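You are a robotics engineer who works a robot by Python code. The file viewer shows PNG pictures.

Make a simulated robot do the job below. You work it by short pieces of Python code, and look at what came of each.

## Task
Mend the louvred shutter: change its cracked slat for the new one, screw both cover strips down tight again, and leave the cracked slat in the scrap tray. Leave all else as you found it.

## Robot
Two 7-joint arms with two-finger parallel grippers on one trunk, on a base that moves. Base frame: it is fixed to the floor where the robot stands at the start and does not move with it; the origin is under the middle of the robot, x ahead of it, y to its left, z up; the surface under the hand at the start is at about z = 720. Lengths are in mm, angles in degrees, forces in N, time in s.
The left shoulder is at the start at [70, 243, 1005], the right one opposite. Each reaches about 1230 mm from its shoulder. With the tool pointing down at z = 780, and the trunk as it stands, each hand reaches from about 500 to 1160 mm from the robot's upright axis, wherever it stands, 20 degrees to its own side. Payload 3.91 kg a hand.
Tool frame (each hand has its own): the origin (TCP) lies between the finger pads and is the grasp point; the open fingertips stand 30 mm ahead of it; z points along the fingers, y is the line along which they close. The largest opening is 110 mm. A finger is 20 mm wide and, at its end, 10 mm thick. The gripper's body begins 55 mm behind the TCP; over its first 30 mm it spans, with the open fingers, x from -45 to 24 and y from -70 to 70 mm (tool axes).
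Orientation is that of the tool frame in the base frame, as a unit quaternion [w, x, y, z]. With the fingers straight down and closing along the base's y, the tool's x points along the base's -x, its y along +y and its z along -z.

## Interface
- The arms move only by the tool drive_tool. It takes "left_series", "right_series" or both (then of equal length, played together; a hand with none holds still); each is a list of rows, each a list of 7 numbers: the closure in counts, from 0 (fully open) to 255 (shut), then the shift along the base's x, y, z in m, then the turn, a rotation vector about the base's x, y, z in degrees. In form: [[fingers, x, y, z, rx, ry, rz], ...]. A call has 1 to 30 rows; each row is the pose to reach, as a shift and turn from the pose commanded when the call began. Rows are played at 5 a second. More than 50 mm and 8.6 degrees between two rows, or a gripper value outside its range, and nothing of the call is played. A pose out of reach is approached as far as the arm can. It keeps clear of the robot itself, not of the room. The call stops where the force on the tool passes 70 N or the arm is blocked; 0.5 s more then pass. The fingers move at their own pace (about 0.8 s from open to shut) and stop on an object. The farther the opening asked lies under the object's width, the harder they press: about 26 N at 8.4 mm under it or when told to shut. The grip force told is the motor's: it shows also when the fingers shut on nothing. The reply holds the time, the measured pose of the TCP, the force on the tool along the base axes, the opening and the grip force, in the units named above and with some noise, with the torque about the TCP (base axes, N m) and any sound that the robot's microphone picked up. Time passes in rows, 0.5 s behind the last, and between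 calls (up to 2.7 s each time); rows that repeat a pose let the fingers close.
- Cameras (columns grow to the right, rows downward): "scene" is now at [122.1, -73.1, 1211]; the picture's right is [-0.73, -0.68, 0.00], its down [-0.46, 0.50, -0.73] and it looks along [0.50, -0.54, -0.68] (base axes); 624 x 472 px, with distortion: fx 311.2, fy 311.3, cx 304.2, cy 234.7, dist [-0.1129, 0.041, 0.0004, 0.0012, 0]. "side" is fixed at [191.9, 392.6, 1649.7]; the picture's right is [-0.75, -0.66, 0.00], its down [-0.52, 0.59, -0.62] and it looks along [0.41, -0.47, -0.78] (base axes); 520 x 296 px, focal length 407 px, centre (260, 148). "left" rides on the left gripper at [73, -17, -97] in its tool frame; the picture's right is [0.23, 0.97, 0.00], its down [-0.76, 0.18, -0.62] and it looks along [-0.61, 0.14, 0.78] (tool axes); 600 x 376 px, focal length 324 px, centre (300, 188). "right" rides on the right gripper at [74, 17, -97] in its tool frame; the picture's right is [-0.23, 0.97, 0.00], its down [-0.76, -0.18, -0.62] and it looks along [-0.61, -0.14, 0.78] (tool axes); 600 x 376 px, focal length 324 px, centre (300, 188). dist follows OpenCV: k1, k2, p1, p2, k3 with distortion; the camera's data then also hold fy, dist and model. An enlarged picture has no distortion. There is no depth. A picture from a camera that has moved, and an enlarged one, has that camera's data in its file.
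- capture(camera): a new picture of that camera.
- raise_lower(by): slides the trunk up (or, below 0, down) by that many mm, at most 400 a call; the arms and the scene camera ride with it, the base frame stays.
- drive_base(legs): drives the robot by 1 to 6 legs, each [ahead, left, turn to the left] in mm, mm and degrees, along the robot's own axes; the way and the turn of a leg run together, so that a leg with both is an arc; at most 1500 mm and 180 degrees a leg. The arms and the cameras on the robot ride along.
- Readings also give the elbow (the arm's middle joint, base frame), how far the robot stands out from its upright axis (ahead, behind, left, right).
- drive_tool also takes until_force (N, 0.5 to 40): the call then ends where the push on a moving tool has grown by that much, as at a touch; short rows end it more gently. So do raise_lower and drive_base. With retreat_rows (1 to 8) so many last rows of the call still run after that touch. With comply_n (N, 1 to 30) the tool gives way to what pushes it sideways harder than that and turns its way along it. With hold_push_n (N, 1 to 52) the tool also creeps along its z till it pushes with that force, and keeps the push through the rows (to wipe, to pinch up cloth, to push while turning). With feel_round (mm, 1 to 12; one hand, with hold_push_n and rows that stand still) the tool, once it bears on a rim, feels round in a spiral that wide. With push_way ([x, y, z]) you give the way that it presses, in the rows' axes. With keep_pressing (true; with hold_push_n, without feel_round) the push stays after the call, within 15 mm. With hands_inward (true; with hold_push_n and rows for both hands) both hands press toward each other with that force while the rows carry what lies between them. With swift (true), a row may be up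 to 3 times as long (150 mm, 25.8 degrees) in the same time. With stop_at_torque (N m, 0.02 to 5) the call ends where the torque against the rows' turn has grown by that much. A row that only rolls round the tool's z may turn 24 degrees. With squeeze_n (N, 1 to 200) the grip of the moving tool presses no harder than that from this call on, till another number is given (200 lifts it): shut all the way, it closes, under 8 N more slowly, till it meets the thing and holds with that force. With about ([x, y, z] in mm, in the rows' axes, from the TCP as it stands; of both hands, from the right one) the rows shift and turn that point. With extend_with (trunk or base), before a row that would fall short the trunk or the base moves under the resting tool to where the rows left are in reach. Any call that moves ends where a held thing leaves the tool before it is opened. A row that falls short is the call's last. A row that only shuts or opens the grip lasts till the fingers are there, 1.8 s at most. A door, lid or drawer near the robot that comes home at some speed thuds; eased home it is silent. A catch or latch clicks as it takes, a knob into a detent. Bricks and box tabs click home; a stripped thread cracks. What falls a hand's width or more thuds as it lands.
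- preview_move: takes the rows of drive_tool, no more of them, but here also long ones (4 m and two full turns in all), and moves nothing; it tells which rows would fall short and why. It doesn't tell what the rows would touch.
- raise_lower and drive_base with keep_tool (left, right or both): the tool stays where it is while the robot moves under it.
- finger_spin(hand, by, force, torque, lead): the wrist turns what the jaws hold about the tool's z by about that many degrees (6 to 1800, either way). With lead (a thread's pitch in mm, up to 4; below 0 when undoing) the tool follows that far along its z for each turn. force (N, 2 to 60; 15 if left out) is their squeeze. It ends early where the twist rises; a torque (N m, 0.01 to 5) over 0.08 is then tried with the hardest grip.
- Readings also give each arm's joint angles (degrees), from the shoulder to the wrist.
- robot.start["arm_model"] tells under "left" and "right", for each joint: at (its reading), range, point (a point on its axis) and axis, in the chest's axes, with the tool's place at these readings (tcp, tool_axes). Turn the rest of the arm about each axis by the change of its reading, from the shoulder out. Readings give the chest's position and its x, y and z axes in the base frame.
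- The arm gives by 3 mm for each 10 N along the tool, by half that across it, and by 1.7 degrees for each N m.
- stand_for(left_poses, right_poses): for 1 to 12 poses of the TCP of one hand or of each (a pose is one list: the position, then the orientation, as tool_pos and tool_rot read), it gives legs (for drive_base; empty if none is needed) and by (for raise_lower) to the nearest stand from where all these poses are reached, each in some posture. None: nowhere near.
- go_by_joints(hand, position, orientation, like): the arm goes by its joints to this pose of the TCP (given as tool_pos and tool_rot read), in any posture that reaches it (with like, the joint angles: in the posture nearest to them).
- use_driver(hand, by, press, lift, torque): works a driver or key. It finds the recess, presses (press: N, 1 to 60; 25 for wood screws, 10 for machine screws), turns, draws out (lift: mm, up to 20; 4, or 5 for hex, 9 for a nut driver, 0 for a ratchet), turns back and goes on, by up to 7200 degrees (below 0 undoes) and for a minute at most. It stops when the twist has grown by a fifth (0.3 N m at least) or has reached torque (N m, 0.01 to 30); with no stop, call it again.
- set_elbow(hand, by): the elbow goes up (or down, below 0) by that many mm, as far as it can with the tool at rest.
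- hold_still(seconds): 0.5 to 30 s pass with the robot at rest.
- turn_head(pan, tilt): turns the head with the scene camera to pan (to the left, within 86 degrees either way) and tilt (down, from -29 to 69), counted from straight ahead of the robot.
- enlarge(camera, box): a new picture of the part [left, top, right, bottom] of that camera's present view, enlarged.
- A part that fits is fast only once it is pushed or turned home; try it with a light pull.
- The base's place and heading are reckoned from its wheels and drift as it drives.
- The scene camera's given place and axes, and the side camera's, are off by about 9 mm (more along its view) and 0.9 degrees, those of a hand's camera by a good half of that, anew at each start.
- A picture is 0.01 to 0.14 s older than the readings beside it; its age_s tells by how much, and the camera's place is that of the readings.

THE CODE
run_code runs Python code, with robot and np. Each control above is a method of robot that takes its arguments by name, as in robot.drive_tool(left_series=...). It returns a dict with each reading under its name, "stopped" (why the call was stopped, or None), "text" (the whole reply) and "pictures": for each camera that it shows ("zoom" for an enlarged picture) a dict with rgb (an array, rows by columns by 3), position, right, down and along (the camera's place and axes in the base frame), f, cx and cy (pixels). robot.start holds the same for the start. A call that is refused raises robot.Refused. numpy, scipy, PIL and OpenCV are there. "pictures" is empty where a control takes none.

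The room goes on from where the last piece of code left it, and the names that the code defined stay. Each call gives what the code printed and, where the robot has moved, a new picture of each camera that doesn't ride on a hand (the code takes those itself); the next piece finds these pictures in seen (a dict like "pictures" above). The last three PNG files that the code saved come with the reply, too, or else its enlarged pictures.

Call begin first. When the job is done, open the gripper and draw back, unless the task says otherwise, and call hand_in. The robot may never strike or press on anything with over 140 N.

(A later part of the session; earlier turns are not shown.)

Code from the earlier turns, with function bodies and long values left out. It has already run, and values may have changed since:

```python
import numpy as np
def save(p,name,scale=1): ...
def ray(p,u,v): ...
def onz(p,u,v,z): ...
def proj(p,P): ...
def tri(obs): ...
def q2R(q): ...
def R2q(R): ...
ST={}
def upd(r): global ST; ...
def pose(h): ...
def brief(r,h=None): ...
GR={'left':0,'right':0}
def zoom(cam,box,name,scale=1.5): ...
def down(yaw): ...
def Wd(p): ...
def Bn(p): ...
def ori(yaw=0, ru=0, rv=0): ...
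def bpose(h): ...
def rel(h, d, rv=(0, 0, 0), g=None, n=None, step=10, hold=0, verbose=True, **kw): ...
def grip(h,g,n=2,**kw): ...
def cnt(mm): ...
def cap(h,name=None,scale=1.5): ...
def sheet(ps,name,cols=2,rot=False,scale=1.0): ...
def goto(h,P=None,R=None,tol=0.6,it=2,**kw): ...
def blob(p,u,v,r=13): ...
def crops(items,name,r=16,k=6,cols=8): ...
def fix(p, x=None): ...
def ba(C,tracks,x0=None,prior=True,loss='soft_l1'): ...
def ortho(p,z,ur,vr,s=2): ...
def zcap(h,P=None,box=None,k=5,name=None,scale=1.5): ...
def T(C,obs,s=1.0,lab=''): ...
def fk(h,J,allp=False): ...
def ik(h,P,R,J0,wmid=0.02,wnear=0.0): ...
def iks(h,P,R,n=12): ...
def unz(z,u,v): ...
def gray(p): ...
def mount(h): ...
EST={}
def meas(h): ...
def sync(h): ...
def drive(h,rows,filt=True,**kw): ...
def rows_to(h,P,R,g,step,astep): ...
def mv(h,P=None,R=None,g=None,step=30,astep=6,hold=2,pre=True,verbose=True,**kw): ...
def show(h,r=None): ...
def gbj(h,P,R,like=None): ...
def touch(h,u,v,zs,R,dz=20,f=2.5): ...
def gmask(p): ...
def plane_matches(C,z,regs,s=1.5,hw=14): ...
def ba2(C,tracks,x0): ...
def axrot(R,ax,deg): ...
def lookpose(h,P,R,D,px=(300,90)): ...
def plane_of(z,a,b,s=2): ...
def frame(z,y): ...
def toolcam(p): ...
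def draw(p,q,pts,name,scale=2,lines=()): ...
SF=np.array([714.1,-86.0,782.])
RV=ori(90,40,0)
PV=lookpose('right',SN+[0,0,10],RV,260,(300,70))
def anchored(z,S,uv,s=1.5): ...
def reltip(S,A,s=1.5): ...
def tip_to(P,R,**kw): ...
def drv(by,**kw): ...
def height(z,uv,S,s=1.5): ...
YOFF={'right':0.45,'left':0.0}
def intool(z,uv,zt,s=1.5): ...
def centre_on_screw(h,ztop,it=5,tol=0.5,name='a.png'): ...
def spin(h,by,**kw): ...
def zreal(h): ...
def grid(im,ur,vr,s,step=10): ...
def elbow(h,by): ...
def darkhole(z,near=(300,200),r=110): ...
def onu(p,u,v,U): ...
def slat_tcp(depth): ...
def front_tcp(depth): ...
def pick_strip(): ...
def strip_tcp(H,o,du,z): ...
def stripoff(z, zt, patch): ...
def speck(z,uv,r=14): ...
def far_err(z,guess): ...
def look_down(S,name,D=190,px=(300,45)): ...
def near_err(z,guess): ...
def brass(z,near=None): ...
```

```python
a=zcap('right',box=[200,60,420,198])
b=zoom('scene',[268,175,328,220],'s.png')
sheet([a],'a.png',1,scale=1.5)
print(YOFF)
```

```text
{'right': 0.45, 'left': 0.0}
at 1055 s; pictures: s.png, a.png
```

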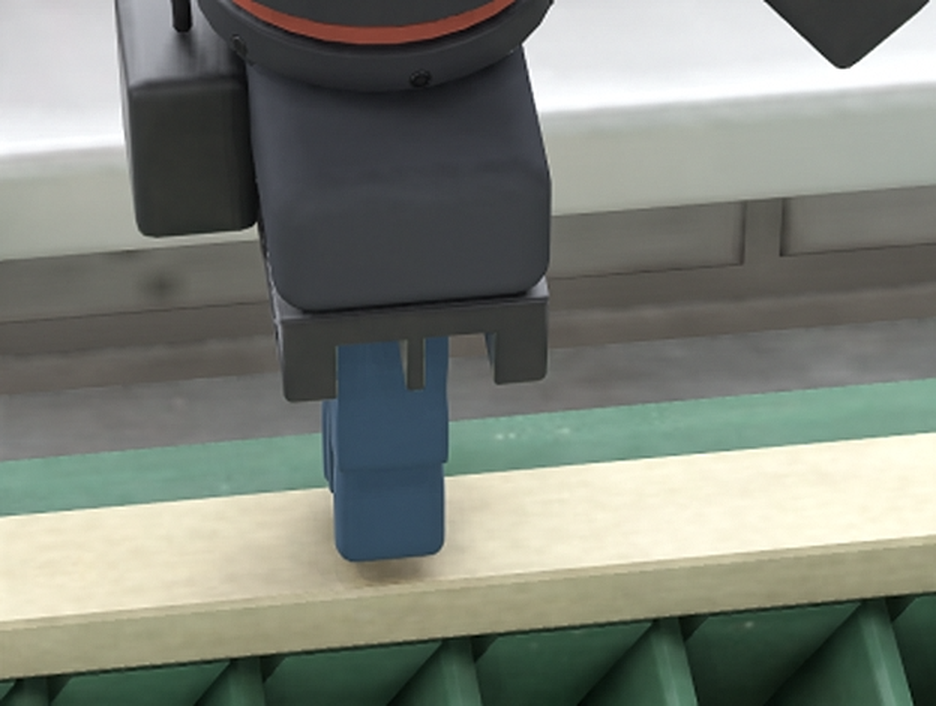

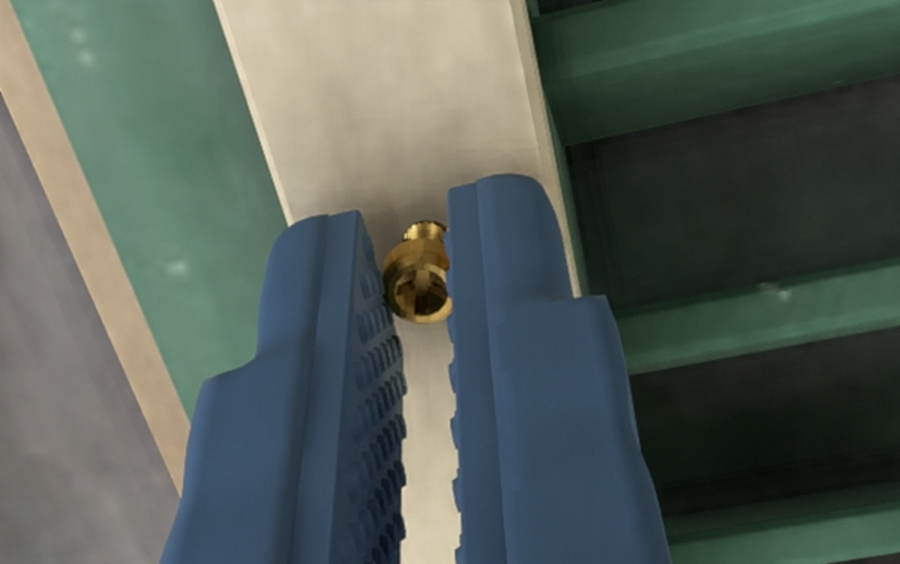

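```python
grip('right',cnt(20),n=4)
sync('right')
mv('right',[714.0,-86.0,814.0],ori(90),hold=4)
o=centre_on_screw('right',790)
show('right')
```

```text
right B [712.8 -84.5 814.2] est [712.8 -86.  814.1] z [0.036, -0.005, -0.999] y [-0.999, -0.001, -0.036] F [0.  0.3 0.1] T [-0.01 -0.03 -0.01] gap 20.0 gf 0.0
    J [85, 29, -109, 88, 84, -67, -28] elb [ 442. -471. 1199.]  
right B [713.3 -87.3 814.8] est [713.9 -86.1 814.2] z [0.0, 0.007, -1.0] y [-1.0, -0.001, -0.0] F [ 0.4  0.5 -0.2] T [-0.   -0.02  0.03] gap 20.0 gf 0.0
    J [85, 30, -108, 88, 86, -68, -30] elb [ 440. -476. 1194.]  
  off [-0.61 -0.13 25.6 ] w 83
  off [-0.26 -1.09 25.4 ] w 81
  off [-0.31 -0.28 25.13] w 83
right B [712.6 -85.6 814.1] est [714.7 -85.5 814.2] z [0.0, 0.007, -1.0] y [-1.0, -0.001, -0.0] F [0.6 1.1 0.3] T [-0.01  0.02  0.02] gap 20.0 gf 0.0
    J [85, 30, -108, 88, 86, -68, -30] elb [ 438. -476. 1196.]
at 1060 s; pictures: scene, side, a.png
```

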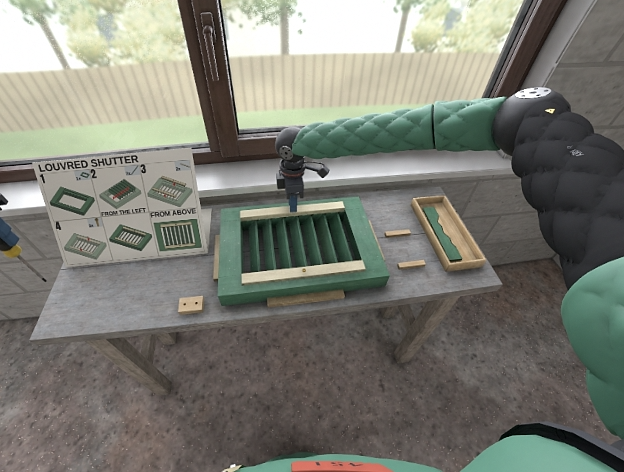

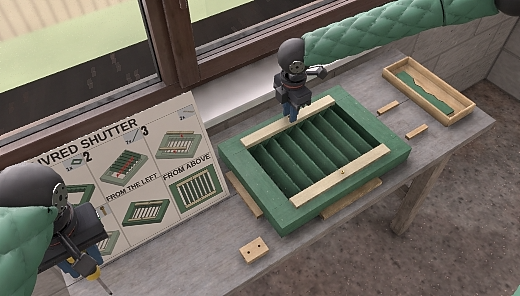

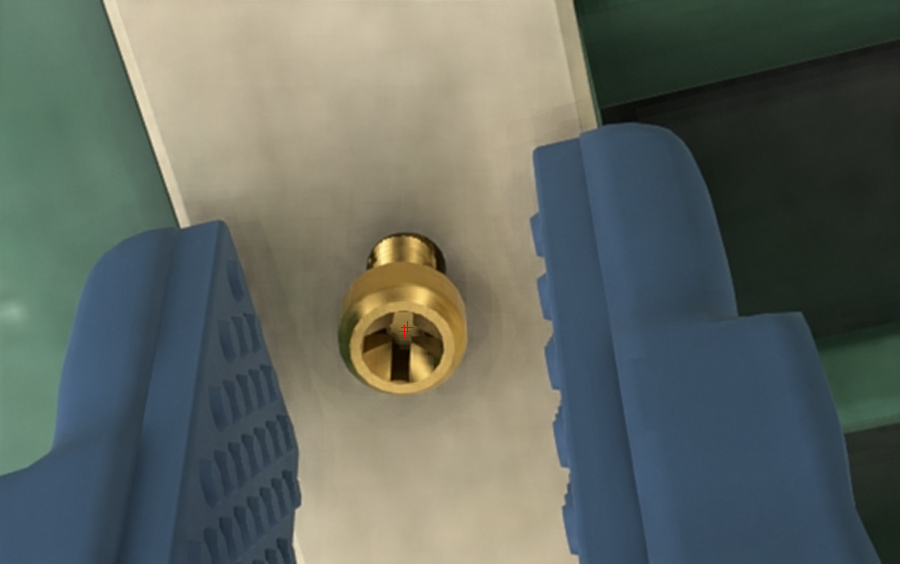

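```python
r=spin('right',720,force=12,lead=2.0)
print(r['text'][-600:])
grip('right',cnt(24),n=3,squeeze_n=200)
z=zcap('right',box=[240,80,380,168],name='a.png')
```

```text
right B [714.  -87.8 811.3] est [714.5 -86.3 810.9] z [-0.002, 0.007, -1.0] y [1.0, -0.006, -0.002] F [-0.4 -0.2  0.6] T [-0.01  0.03 -0.02] gap 14.9 gf 0.2
    J [43, 19, -43, 87, 42, -106, 132] elb [ 325. -395.  891.]  ['fingers rolled: 720.0', 'strokes: 5']
, 0.795, 0.606, 0.002]
right_wrist_force: [-0.4, -0.1, 0.6]
right_mean force: [0.0, -0.53, 0.56]
right_torque: [0.0, 0.03, -0.02]
right_finger_gap: 14.9
right_grasp_force: 0.2
right_joint angles: [42.9, 19.4, -43.2, 87.0, 42.5, -106.3, 131.9]
right_elbow: [212.0, -465.8, 890.6]
trunk travel left (down, up): [-695.0, 245.0]
robot x, y, heading: [-118.2, 28.1, -14.6]
stands out: [897.0, 270.0, 865.0, 492.0]
chest position: [-104.9, 32.5, 1249.1]
chest axes: [[0.9681, -0.2504, -0.0082], [0.2504, 0.9681, -0.0034], [0.0088, 0.0013, 1.0]]
head pan, tilt: [-8.0, 48.0]
fingers rolled: 720.0
strokes: 5
right B [713.7 -88.  811.2] est [714.5 -86.3 810.9] z [-0.002, 0.007, -1.0] y [1.0, -0.006, -0.002] F [ 0.3  0.7 -0.3] T [-0.03 -0.01  0.01] gap 24.1 gf 0.1
    J [43, 19, -43, 87, 42, -106, 132] elb [ 325. -395.  891.]
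at 1097 s; pictures: scene, side, a.png
```

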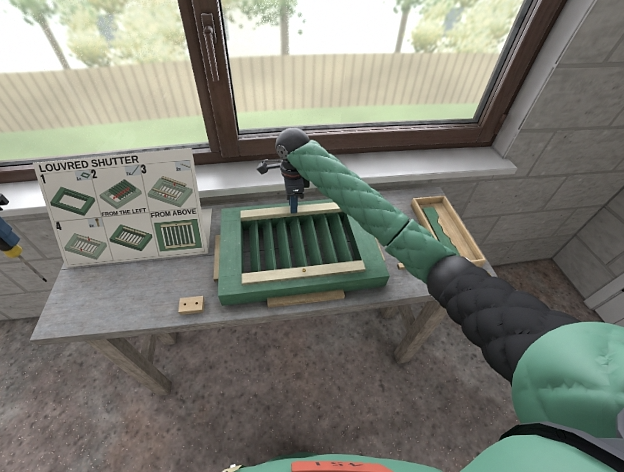

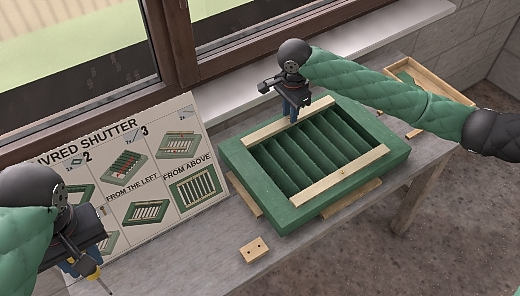

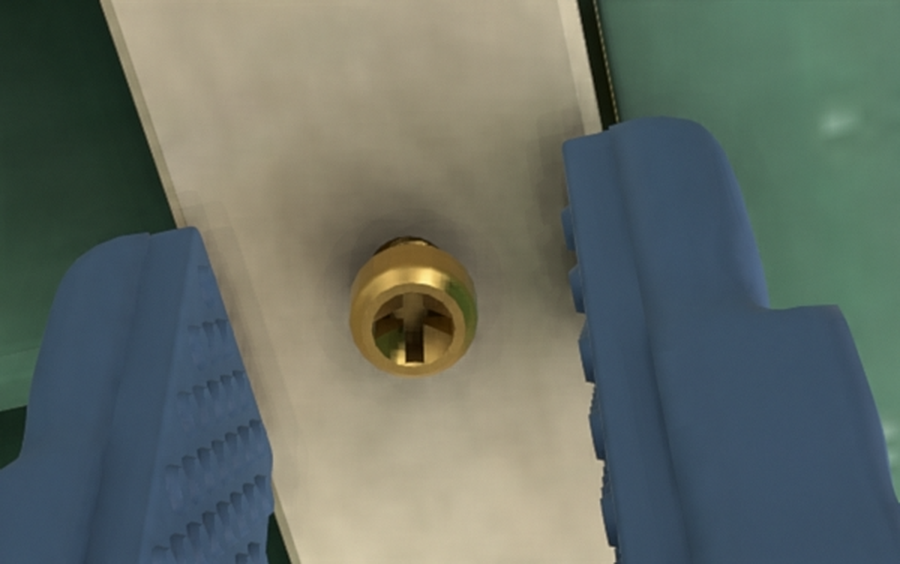

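```python
mv('right',[714,-86,880],ori(-90),step=15)
elbow('right',250)
mv('right',[700,-150,900],ori(0),astep=8)
mv('right',[700,-190,905],ori(90),g=0,astep=8)
print(PV, RV.as_matrix().round(2))
mv('right',[702,-232,901],RV,g=0,hold=4)
zf=zcap('right',SF+[0,0,3],k=6,name='a.png')
```

```text
right B [714.  -87.1 880.8] est [714.4 -86.1 880.6] z [-0.003, -0.0, -1.0] y [1.0, -0.006, -0.003] F [ 0.  -0.1 -0.5] T [-0.   -0.02 -0.04] gap 24.1 gf 0.1
    J [52, 24, -51, 90, 54, -107, 139] elb [ 363. -435.  955.]  
right B [713.  -88.6 881.6] est [714.1 -87.8 881. ] z [-0.003, -0.0, -1.0] y [1.0, -0.006, -0.003] F [ 0.3  0.2 -0.2] T [-0.03 -0.03  0.  ] gap 24.1 gf 0.0
    J [86, 32, -102, 90, 86, -75, 150] elb [ 431. -491. 1204.]  
right B [ 699.8 -148.5  899.3] est [ 699.6 -149.3  899.4] z [-0.002, -0.002, -1.0] y [-0.009, 1.0, -0.002] F [0.5 0.2 0.5] T [ 0.03 -0.04  0.03] gap 24.1 gf 0.0
    J [87, 38, -103, 95, 86, -75, 58] elb [ 405. -541. 1224.]  
right B [ 698.7 -191.   904.5] est [ 700.1 -190.4  904.9] z [-0.006, 0.002, -1.0] y [-1.0, 0.0, 0.006] F [-0.6 -0.2 -0.6] T [-0.01 -0.    0.  ] gap 110.0 gf 0.1
    J [88, 41, -103, 96, 87, -75, -35] elb [ 385. -569. 1228.]  
[ 480.89 -186.73  900.75] [[-0.   -1.   -0.  ]
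 [-0.77  0.    0.64]
 [-0.64  0.   -0.77]]
right B [ 701.3 -232.   902. ] est [ 702.2 -231.9  901. ] z [-0.005, 0.641, -0.768] y [-1.0, -0.003, 0.003] F [-0.1  0.6 -0.1] T [-0.01  0.02 -0.01] gap 110.0 gf 0.0
    J [74, 53, -89, 92, 116, -56, -64] elb [ 300. -646. 1153.]
at 1109 s; pictures: scene, side, a.png
```

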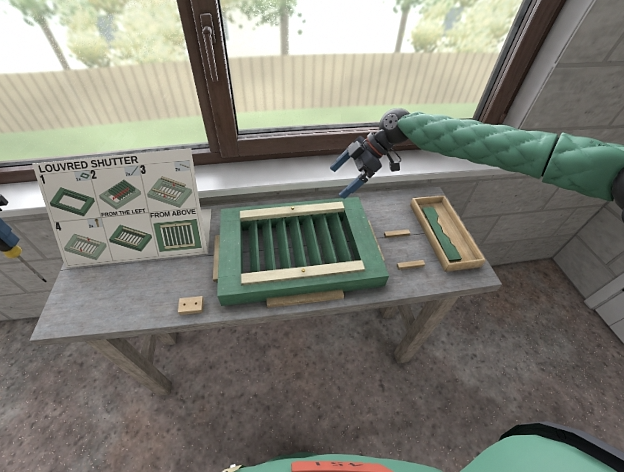

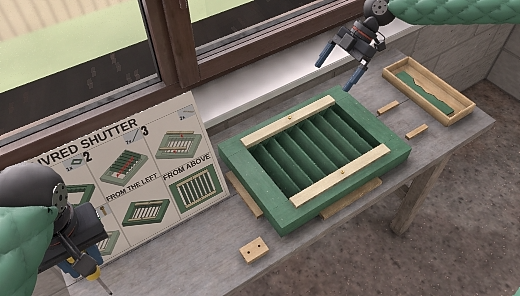

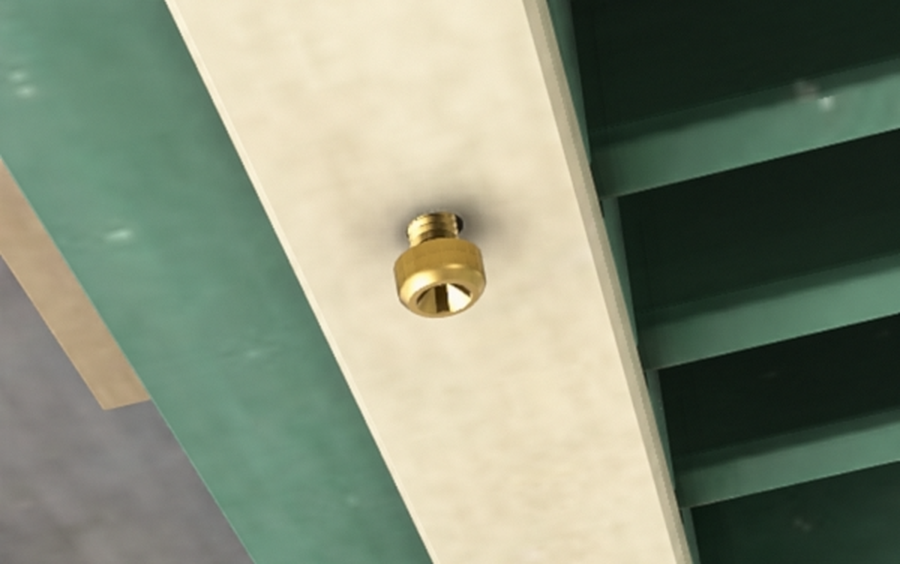

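```python
print('height',height(zf,(444,295),SF))
S=SF+[0,0,4.5]
mv('left',[490,200,1000],ori(0),step=15)
tip_to(S+[0,0,35],ori(-90),astep=8,step=15)
tip_to(S+[0,0,7],ori(-90),step=8,hold=4)
zr=zcap('right',S+[0,0,3],k=6,name='a.png'); zl=zcap('left',S+[0,0,3],k=6,name='b.png')
```

```text
height 785.588270891542
left B [ 488.7  201.9 1000.2] est [489.7 200.3 999.8] z [-0.002, -0.002, -1.0] y [0.005, 1.0, -0.002] F [ 0.6  0.3 -1. ] T [-0.01 -0.   -0.03] gap 29.1 gf 26.3
    J [66, 52, -68, 127, 79, -100, 70] elb [ 276.  653. 1114.]  
left B [711.6 -87.7 986.2] est [713.1 -86.9 987.1] z [-0.003, 0.002, -1.0] y [1.0, 0.002, -0.003] F [-0.1 -0.5  0. ] T [0.01 0.   0.03] gap 29.1 gf 25.6
    J [77, 15, -78, 84, 76, -96, -24] elb [ 469.  354. 1138.]  
left B [711.3 -89.6 958.4] est [712.8 -87.2 959.4] z [-0.003, 0.002, -1.0] y [1.0, 0.004, -0.003] F [-0.3  0.3 -0.3] T [ 0.03  0.01 -0.01] gap 29.1 gf 25.7
    J [76, 15, -80, 84, 76, -95, -24] elb [ 464.  354. 1128.]
at 1122 s; pictures: scene, side, a.png, b.png
```

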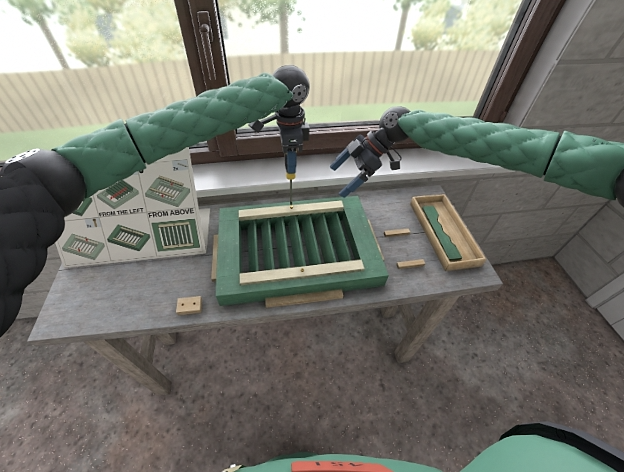

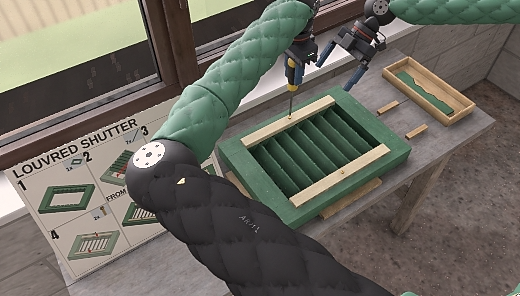

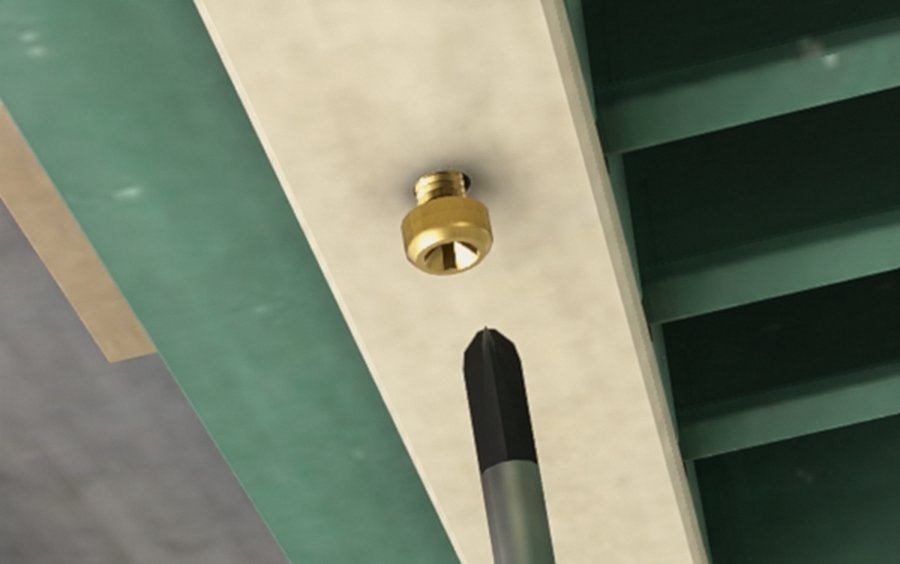

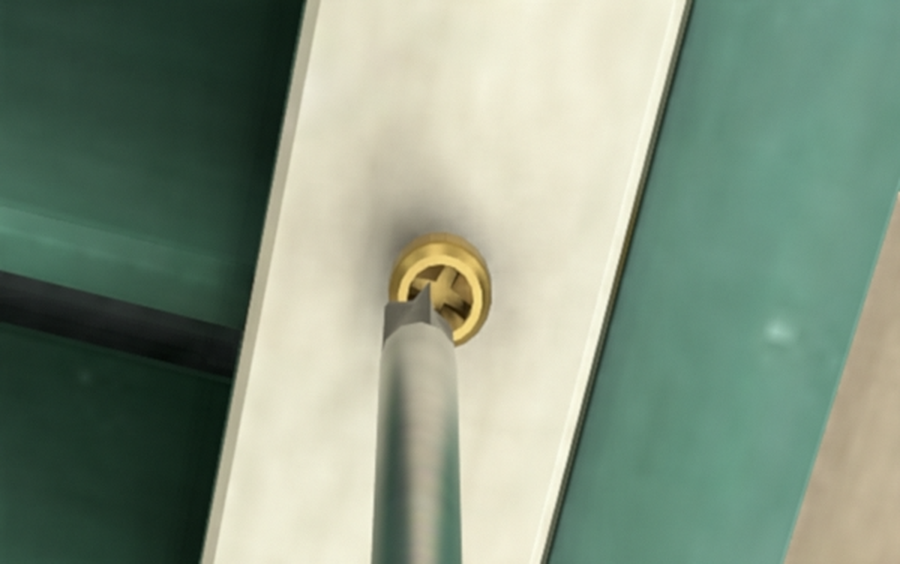

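```python
S=SF+[0,0,3.8]
d=reltip(S,[(zr,(451,254),(487,329)),(zl,(441,300),(426,296))])
rel('left',[-d[0],-d[1],min(0,5-d[2])],hold=4,filt=False)
zr=zcap('right',S+[0,0,3],k=6,name='a.png'); zl=zcap('left',S+[0,0,3],k=6,name='b.png')
```

```text
anchor shift [ 0.19 -0.11 -0.16]
anchor shift [ 0.9   2.03 -0.46]
tip - target [-1.94  2.    7.83] [0.17, 0.17]
left B [713.8 -89.3 956.6] est [714.7 -89.2 956.6] z [-0.003, 0.002, -1.0] y [1.0, 0.004, -0.003] F [-0.8  0.7 -1.5] T [-0.   -0.02 -0.01] gap 29.1 gf 26.0
    J [76, 15, -80, 83, 75, -95, -24] elb [ 463.  350. 1124.]
at 1123 s; pictures: scene, side, a.png, b.png
```

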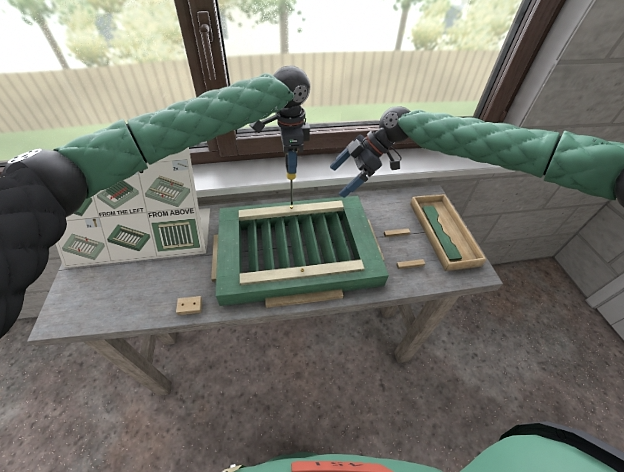

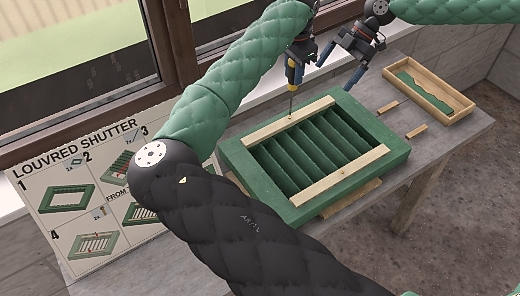

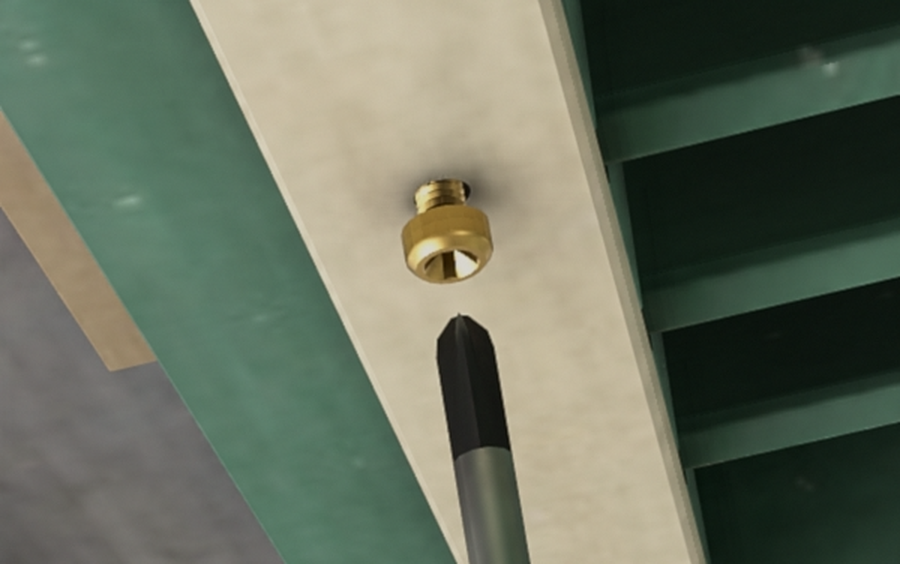

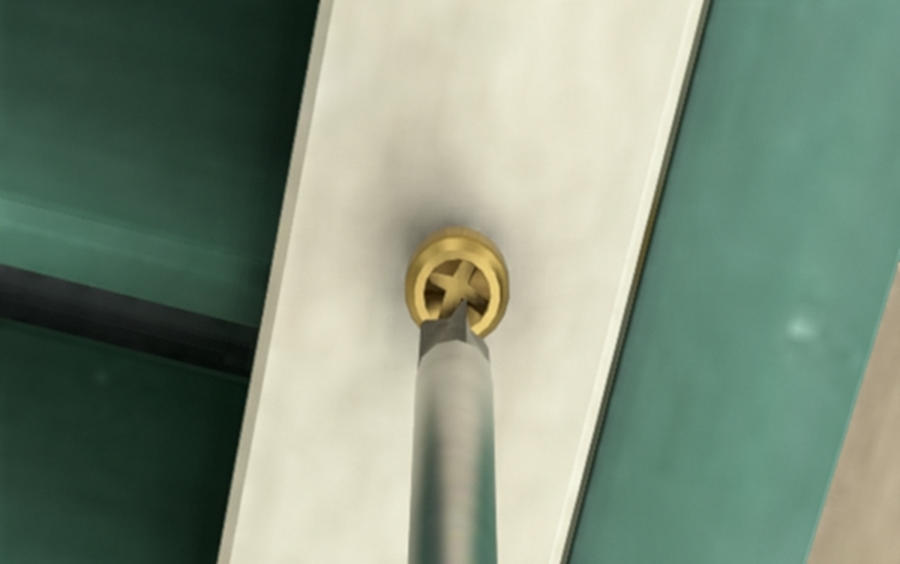

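```python
d=reltip(S,[(zr,(451,263),(460,315)),(zl,(457,294),(458,314))])
r=drv(by=1080,press=20,lift=4)
print(r['text'][-500:])
zr=zcap('right',S+[0,0,3],k=6,name='a.png'); zl=zcap('left',S+[0,0,3],k=6,name='b.png')
```

```text
anchor shift [ 0.18 -0.16 -0.25]
anchor shift [-0.26  1.02 -0.27]
tip - target [ 0.05 -0.08  5.81] [0.08, 0.08]
left B [712.5 -83.8 948.8] est [712.4 -84.5 948.4] z [-0.01, 0.002, -1.0] y [-0.167, -0.986, 0.0] F [-0.1 -0.3 -1.5] T [-0.06  0.03  0.  ] gap 29.1 gf 26.3
    J [78, 16, -83, 84, 78, -92, -124] elb [ 466.  359. 1140.]  ['turned: 656.0']
, 0.4, -0.1]
right_torque: [-0.01, 0.0, 0.04]
right_finger_gap: 110.0
right_grasp_force: 0.1
right_joint angles: [75.0, 52.9, -89.0, 92.9, 115.5, -56.0, -63.0]
right_elbow: [122.7, -700.8, 1154.4]
trunk travel left (down, up): [-692.0, 248.0]
robot x, y, heading: [-118.2, 28.2, -14.6]
stands out: [934.0, 270.0, 436.0, 740.0]
chest position: [-104.7, 23.4, 1243.3]
chest axes: [[0.9681, -0.2503, -0.0112], [0.2503, 0.9682, 0.0031], [0.01, -0.0058, 0.9999]]
head pan, tilt: [-8.0, 48.0]
turned: 656.0
at 1173 s; pictures: scene, side, a.png, b.png
```

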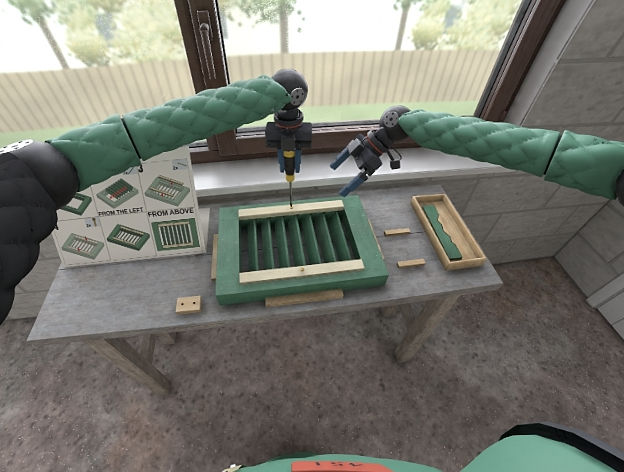

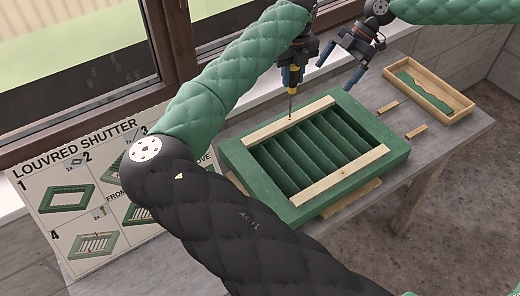

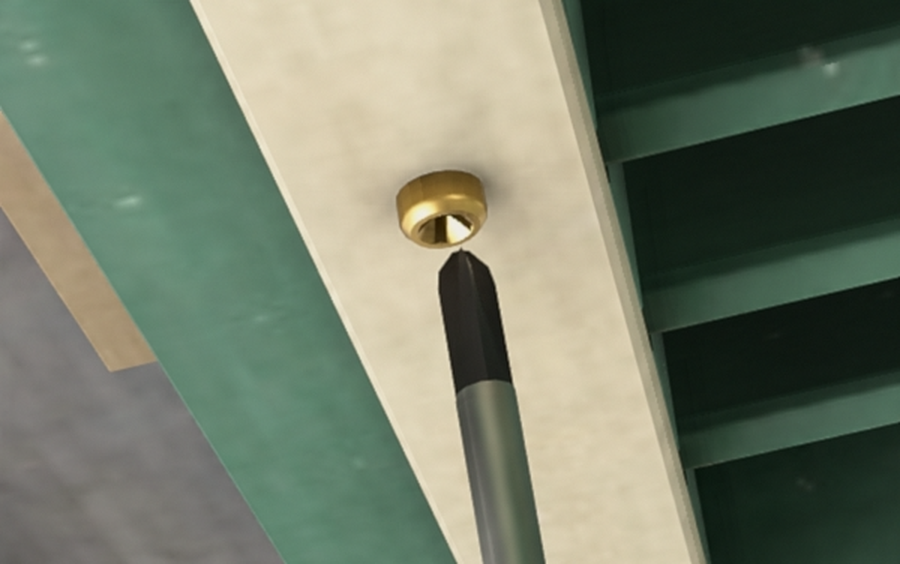

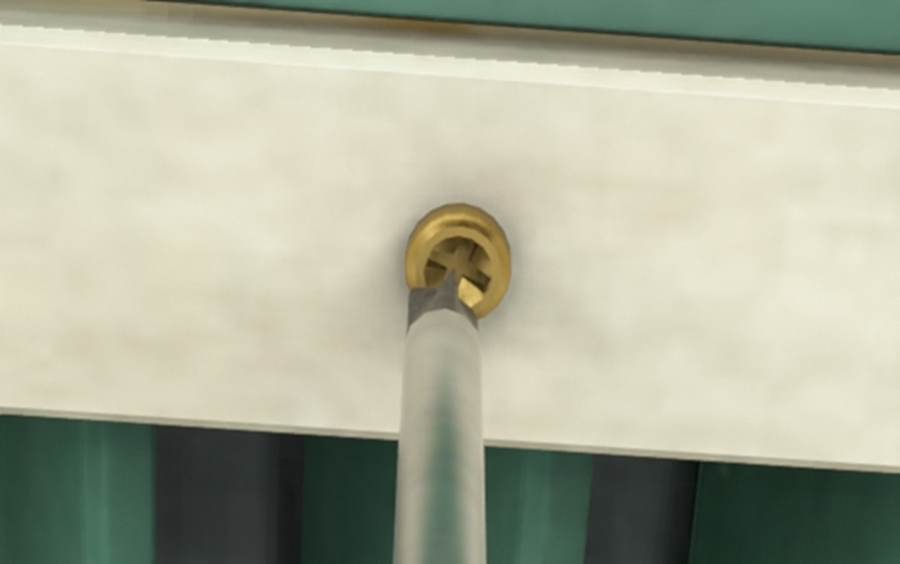

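```python
print(r['text']); print({k:v for k,v in r.items() if k not in('text','pictures') and not k.startswith(('left','right'))})
print(height(zr,(446,228),SF))
```

```text
t: 1172.9
left_tool_pos: [666.5, -265.3, 948.8]
left_tool_rot: [-0.001, 0.977, -0.213, -0.005]
left_wrist_force: [-0.2, -0.3, -1.5]
left_torque: [-0.05, 0.04, 0.0]
left_finger_gap: 29.1
left_grasp_force: 26.3
left_joint angles: [78.0, 16.0, -83.3, 83.5, 78.1, -91.9, -123.5]
left_elbow: [543.3, 226.6, 1139.9]
right_tool_pos: [618.5, -407.3, 901.0]
right_tool_rot: [0.271, -0.572, 0.745, 0.209]
right_wrist_force: [0.8, 0.4, -0.1]
right_torque: [-0.01, 0.0, 0.04]
right_finger_gap: 110.0
right_grasp_force: 0.1
right_joint angles: [75.0, 52.9, -89.0, 92.9, 115.5, -56.0, -63.0]
right_elbow: [122.7, -700.8, 1154.4]
trunk travel left (down, up): [-692.0, 248.0]
robot x, y, heading: [-118.2, 28.2, -14.6]
stands out: [934.0, 270.0, 436.0, 740.0]
chest position: [-104.7, 23.4, 1243.3]
chest axes: [[0.9681, -0.2503, -0.0112], [0.2503, 0.9682, 0.0031], [0.01, -0.0058, 0.9999]]
head pan, tilt: [-8.0, 48.0]
turned: 656.0
{'stopped': None, 't': 1172.9, 'trunk travel left (down, up)': [-692.0, 248.0], 'robot x, y, heading': [-118.2, 28.2, -14.6], 'stands out': [934.0, 270.0, 436.0, 740.0], 'chest position': [-104.7, 23.4, 1243.3], 'chest axes': [[0.9681, -0.2503, -0.0112], [0.2503, 0.9682, 0.0031], [0.01, -0.0058, 0.9999]], 'head pan, tilt': [-8.0, 48.0], 'turned': 656.0}
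782.1814750303248
at 1173 s; pictures: none, as the robot has not moved
```

```python
rel('left',[0,0,5],hold=2,filt=False)
tip_to(SF+[1.0,-1.2,9],ori(-140),astep=8,hold=0)
tip_to(SF+[1.0,-1.2,5.5],ori(-90),astep=8,hold=4)
zr=zcap('right',SF+[0,0,3],k=6,name='a.png'); zl=zcap('left',SF+[0,0,3],k=6,name='b.png')
```

```text
left B [711.8 -86.5 952.9] est [712.4 -84.5 953.4] z [-0.008, -0.0, -1.0] y [-0.167, -0.986, 0.002] F [-0.6 -0.5 -0.3] T [0.03 0.01 0.01] gap 29.1 gf 26.3
    J [78, 16, -83, 84, 78, -92, -124] elb [ 465.  359. 1142.]  
left B [713.7 -88.4 958.1] est [714.1 -86.9 957. ] z [0.003, -0.001, -1.0] y [0.644, -0.765, 0.002] F [ 0.1  0.4 -0.3] T [-0.06 -0.01 -0.01] gap 29.1 gf 25.9
    J [76, 15, -80, 84, 75, -94, -74] elb [ 463.  357. 1123.]  
left B [714.  -89.6 954.4] est [714.5 -88.6 954. ] z [-0.002, 0.004, -1.0] y [1.0, -0.002, -0.002] F [ 0.4 -0.7 -0.6] T [-0.    0.01  0.  ] gap 29.1 gf 25.9
    J [73, 15, -76, 83, 72, -97, -25] elb [ 460.  349. 1104.]
at 1178 s; pictures: scene, side, a.png, b.png
```

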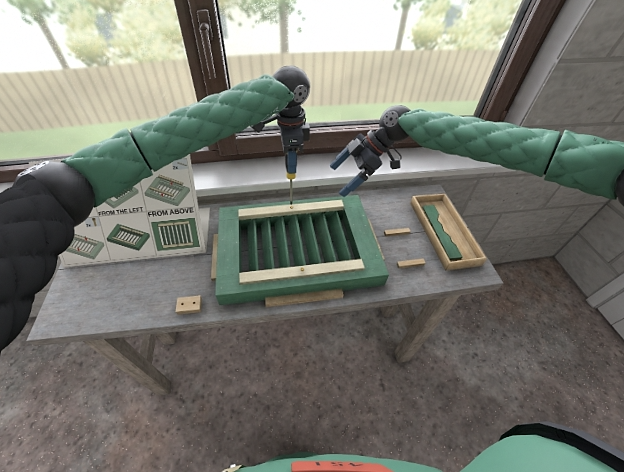

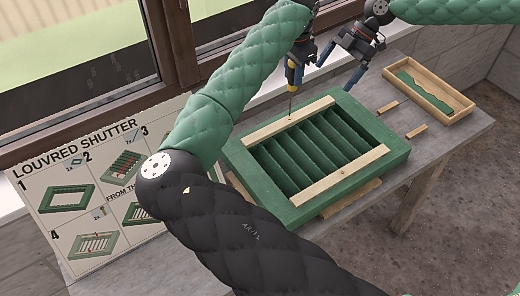

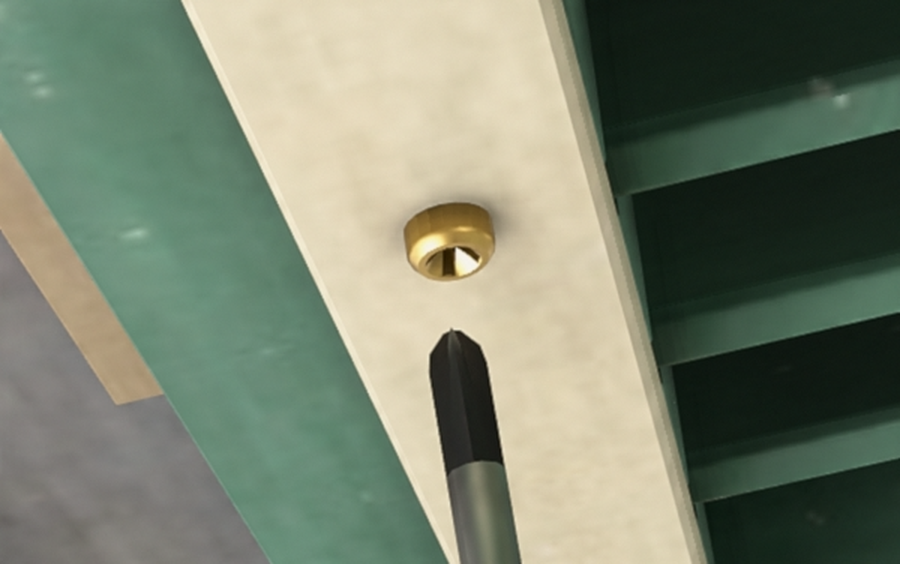

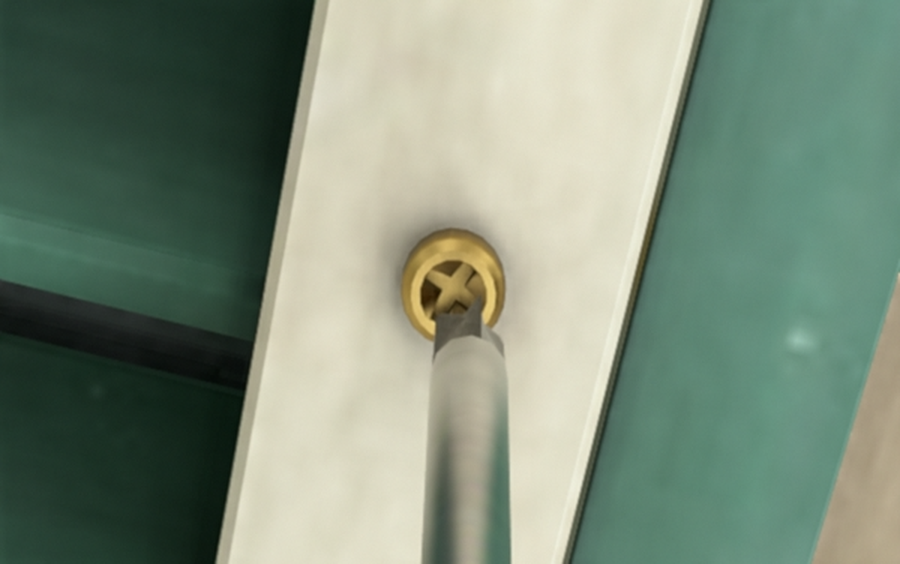

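```python
d=reltip(SF,[(zr,(453,261),(452,330)),(zl,(454,295),(471,308))])
rel('left',[-d[0]*0.8,-d[1]*0.8,-1],hold=4,filt=False)
t0=ST['t']
r=drv(by=180,press=25,lift=4,torque=0.6)
print(r['stopped'], r['t']-t0, r['text'][-300:])
zr=zcap('right',SF+[0,0,3],k=6,name='a.png'); zl=zcap('left',SF+[0,0,3],k=6,name='b.png')
```

```text
anchor shift [ 0.17 -0.11 -0.16]
anchor shift [-0.24  1.31 -0.33]
tip - target [1.31 0.99 6.77] [0.04, 0.04]
left B [714.4 -90.4 953.5] est [713.5 -89.4 953. ] z [-0.002, 0.004, -1.0] y [1.0, -0.002, -0.002] F [-0.2 -1.  -1.1] T [-0.03  0.02  0.  ] gap 29.1 gf 25.9
    J [73, 14, -76, 83, 72, -97, -25] elb [ 459.  347. 1102.]  
left B [715.1 -87.  941. ] est [713.8 -87.1 940.8] z [-0.01, -0.01, -1.0] y [0.834, -0.552, -0.003] F [-0.4 -0.  -0.7] T [-0.05 -0.01  0.03] gap 28.9 gf 26.2
    J [73, 15, -76, 83, 73, -96, -59] elb [ 458.  353. 1096.] STOP the twist has grown ['turned: 109.0', 'stopped: the twist has grown']
the twist has grown 20.200000000000045 0.0, 250.0]
robot x, y, heading: [-118.2, 28.1, -14.6]
stands out: [895.0, 270.0, 433.0, 740.0]
chest position: [-102.3, 23.0, 1243.3]
chest axes: [[0.9681, -0.2504, -0.0115], [0.2504, 0.9681, 0.0031], [0.0103, -0.0059, 0.9999]]
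head pan, tilt: [-8.0, 48.0]
turned: 109.0
stopped: the twist has grown
at 1199 s; pictures: scene, side, a.png, b.png
```

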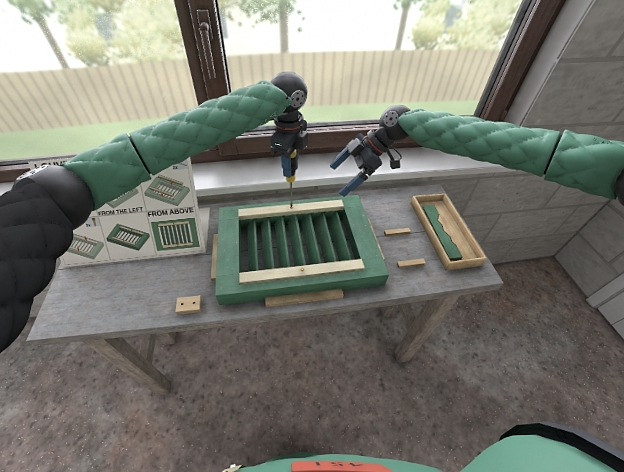

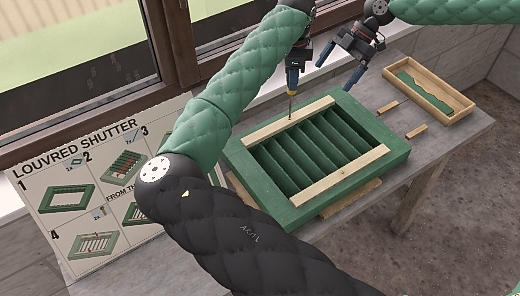

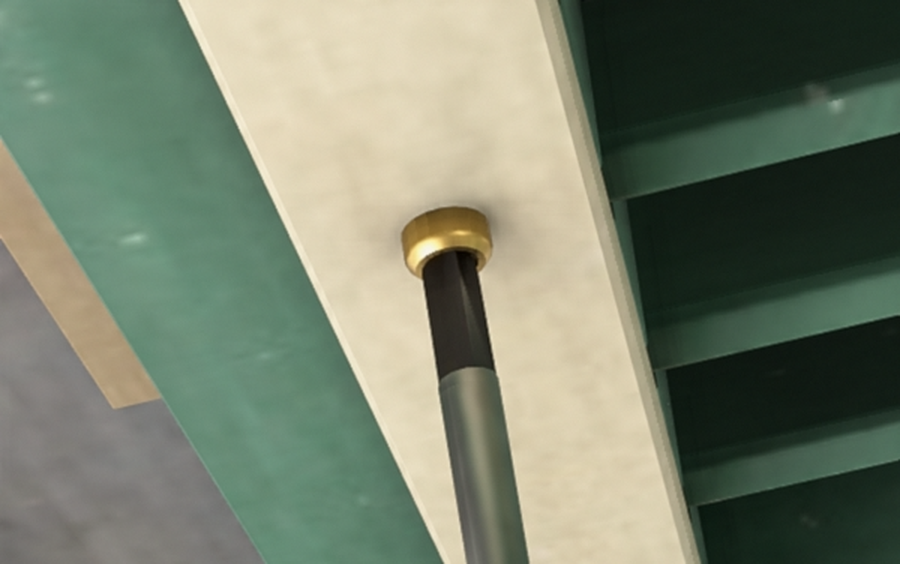

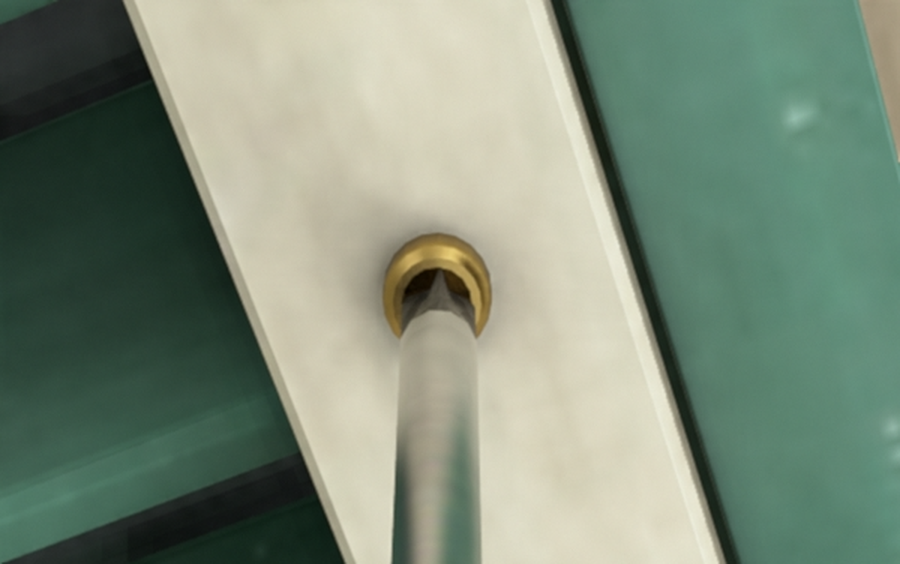

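```python
def probe(maxT=0.5,maxdeg=40,st=2.0,press=22):
    h='left'
    r=rel(h,[0,0,0],n=8,hold_push_n=press,keep_pressing=False,verbose=True)
    # make sure that the push is on
    for i in range(6):
        r=rel(h,[0,0,0],n=3,verbose=False,filt=False)
        F=Bn(r['left_mean force'])
        if F[2]>press-4: break
        rel(h,[0,0,-min(3,(press-F[2])*0.28)],n=2,hold=1,verbose=False,filt=False)
    show(h)
    out=[]
    for i in range(int(maxdeg/st)):
        r=rel(h,[0,0,0],rv=[0,0,-st],n=1,hold=2,verbose=False,filt=False)
        T=Bn(r['left_torque']); F=Bn(r['left_wrist_force']); p,R=bpose(h); y=R.as_matrix()[:,1]
        out.append(((i+1)*st,T[2]))
        print((i+1)*st,'Tz',round(T[2],3),'F',F.round(1),'yaw',round(np.degrees(np.arctan2(-y[0],y[1])),1),'z',round(p[2],1),r.get('stopped'),[l for l in r['text'].split('\n') if 'sound' in l or 'heard' in l])
        if T[2]>=maxT or r.get('stopped'): break
    return out
o=probe(maxT=0.4)
```

```text
left B [715.1 -87.2 941. ] est [713.9 -87.4 940.8] z [-0.012, -0.011, -1.0] y [0.834, -0.552, -0.004] F [-1.6  0.2 20.5] T [0.12 0.24 0.02] gap 28.9 gf 25.5
    J [73, 15, -76, 82, 73, -96, -59] elb [ 460.  348. 1091.]  
left B [715.  -87.2 941. ] est [713.9 -87.4 940.8] z [-0.01, -0.01, -1.0] y [0.834, -0.552, -0.003] F [-0.3  0.8 21.1] T [0.08 0.3  0.05] gap 28.9 gf 26.3
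    J [73, 15, -76, 82, 73, -96, -59] elb [ 460.  348. 1091.]  
2.0 Tz 0.11 F [-1.6  0.8 20.7] yaw -125.5 z 941.0 None []
4.0 Tz 0.11 F [-1.1  1.  22.5] yaw -127.5 z 941.0 None []
6.0 Tz 0.44 F [-1.1  1.4 23.3] yaw -128.7 z 940.4 None []
at 1203 s; pictures: scene, side
```

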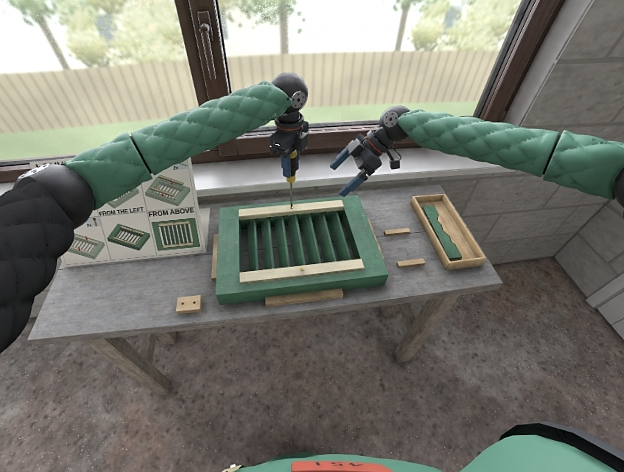

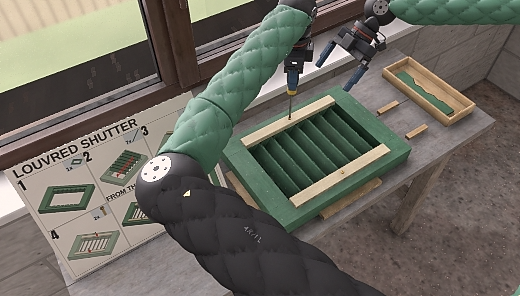

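```python
def more(maxT,maxdeg=10,st=1.0):
    h='left'
    for i in range(int(maxdeg/st)):
        r=rel(h,[0,0,0],rv=[0,0,-st],n=1,hold=2,verbose=False,filt=False)
        T=Bn(r['left_torque']); F=Bn(r['left_wrist_force']); p,R=bpose(h); y=R.as_matrix()[:,1]
        print((i+1)*st,'Tz',round(T[2],3),'F',F.round(1),'yaw',round(np.degrees(np.arctan2(-y[0],y[1])),1),'z',round(p[2],1),'gap',r['left_finger_gap'],r.get('stopped'),[l for l in r['text'].split('\n') if 'sound' in l or 'heard' in l])
        if T[2]>=maxT or r.get('stopped'): break
more(0.6,6)
zr=zcap('right',SF+[0,0,3],k=6,name='a.png'); zl=zcap('left',SF+[0,0,3],k=6,name='b.png')
```

```text
1.0 Tz 0.54 F [-0.4  0.9 23.3] yaw -129.8 z 939.9 gap 28.9 None []
2.0 Tz 0.59 F [-0.5  0.6 20.2] yaw -130.8 z 940.6 gap 28.9 None []
3.0 Tz 0.54 F [-1.1  0.4 20.8] yaw -131.6 z 940.6 gap 28.9 None []
4.0 Tz 0.61 F [ 0.2  0.9 20.5] yaw -132.7 z 939.8 gap 28.9 None []
at 1206 s; pictures: scene, side, a.png, b.png
```

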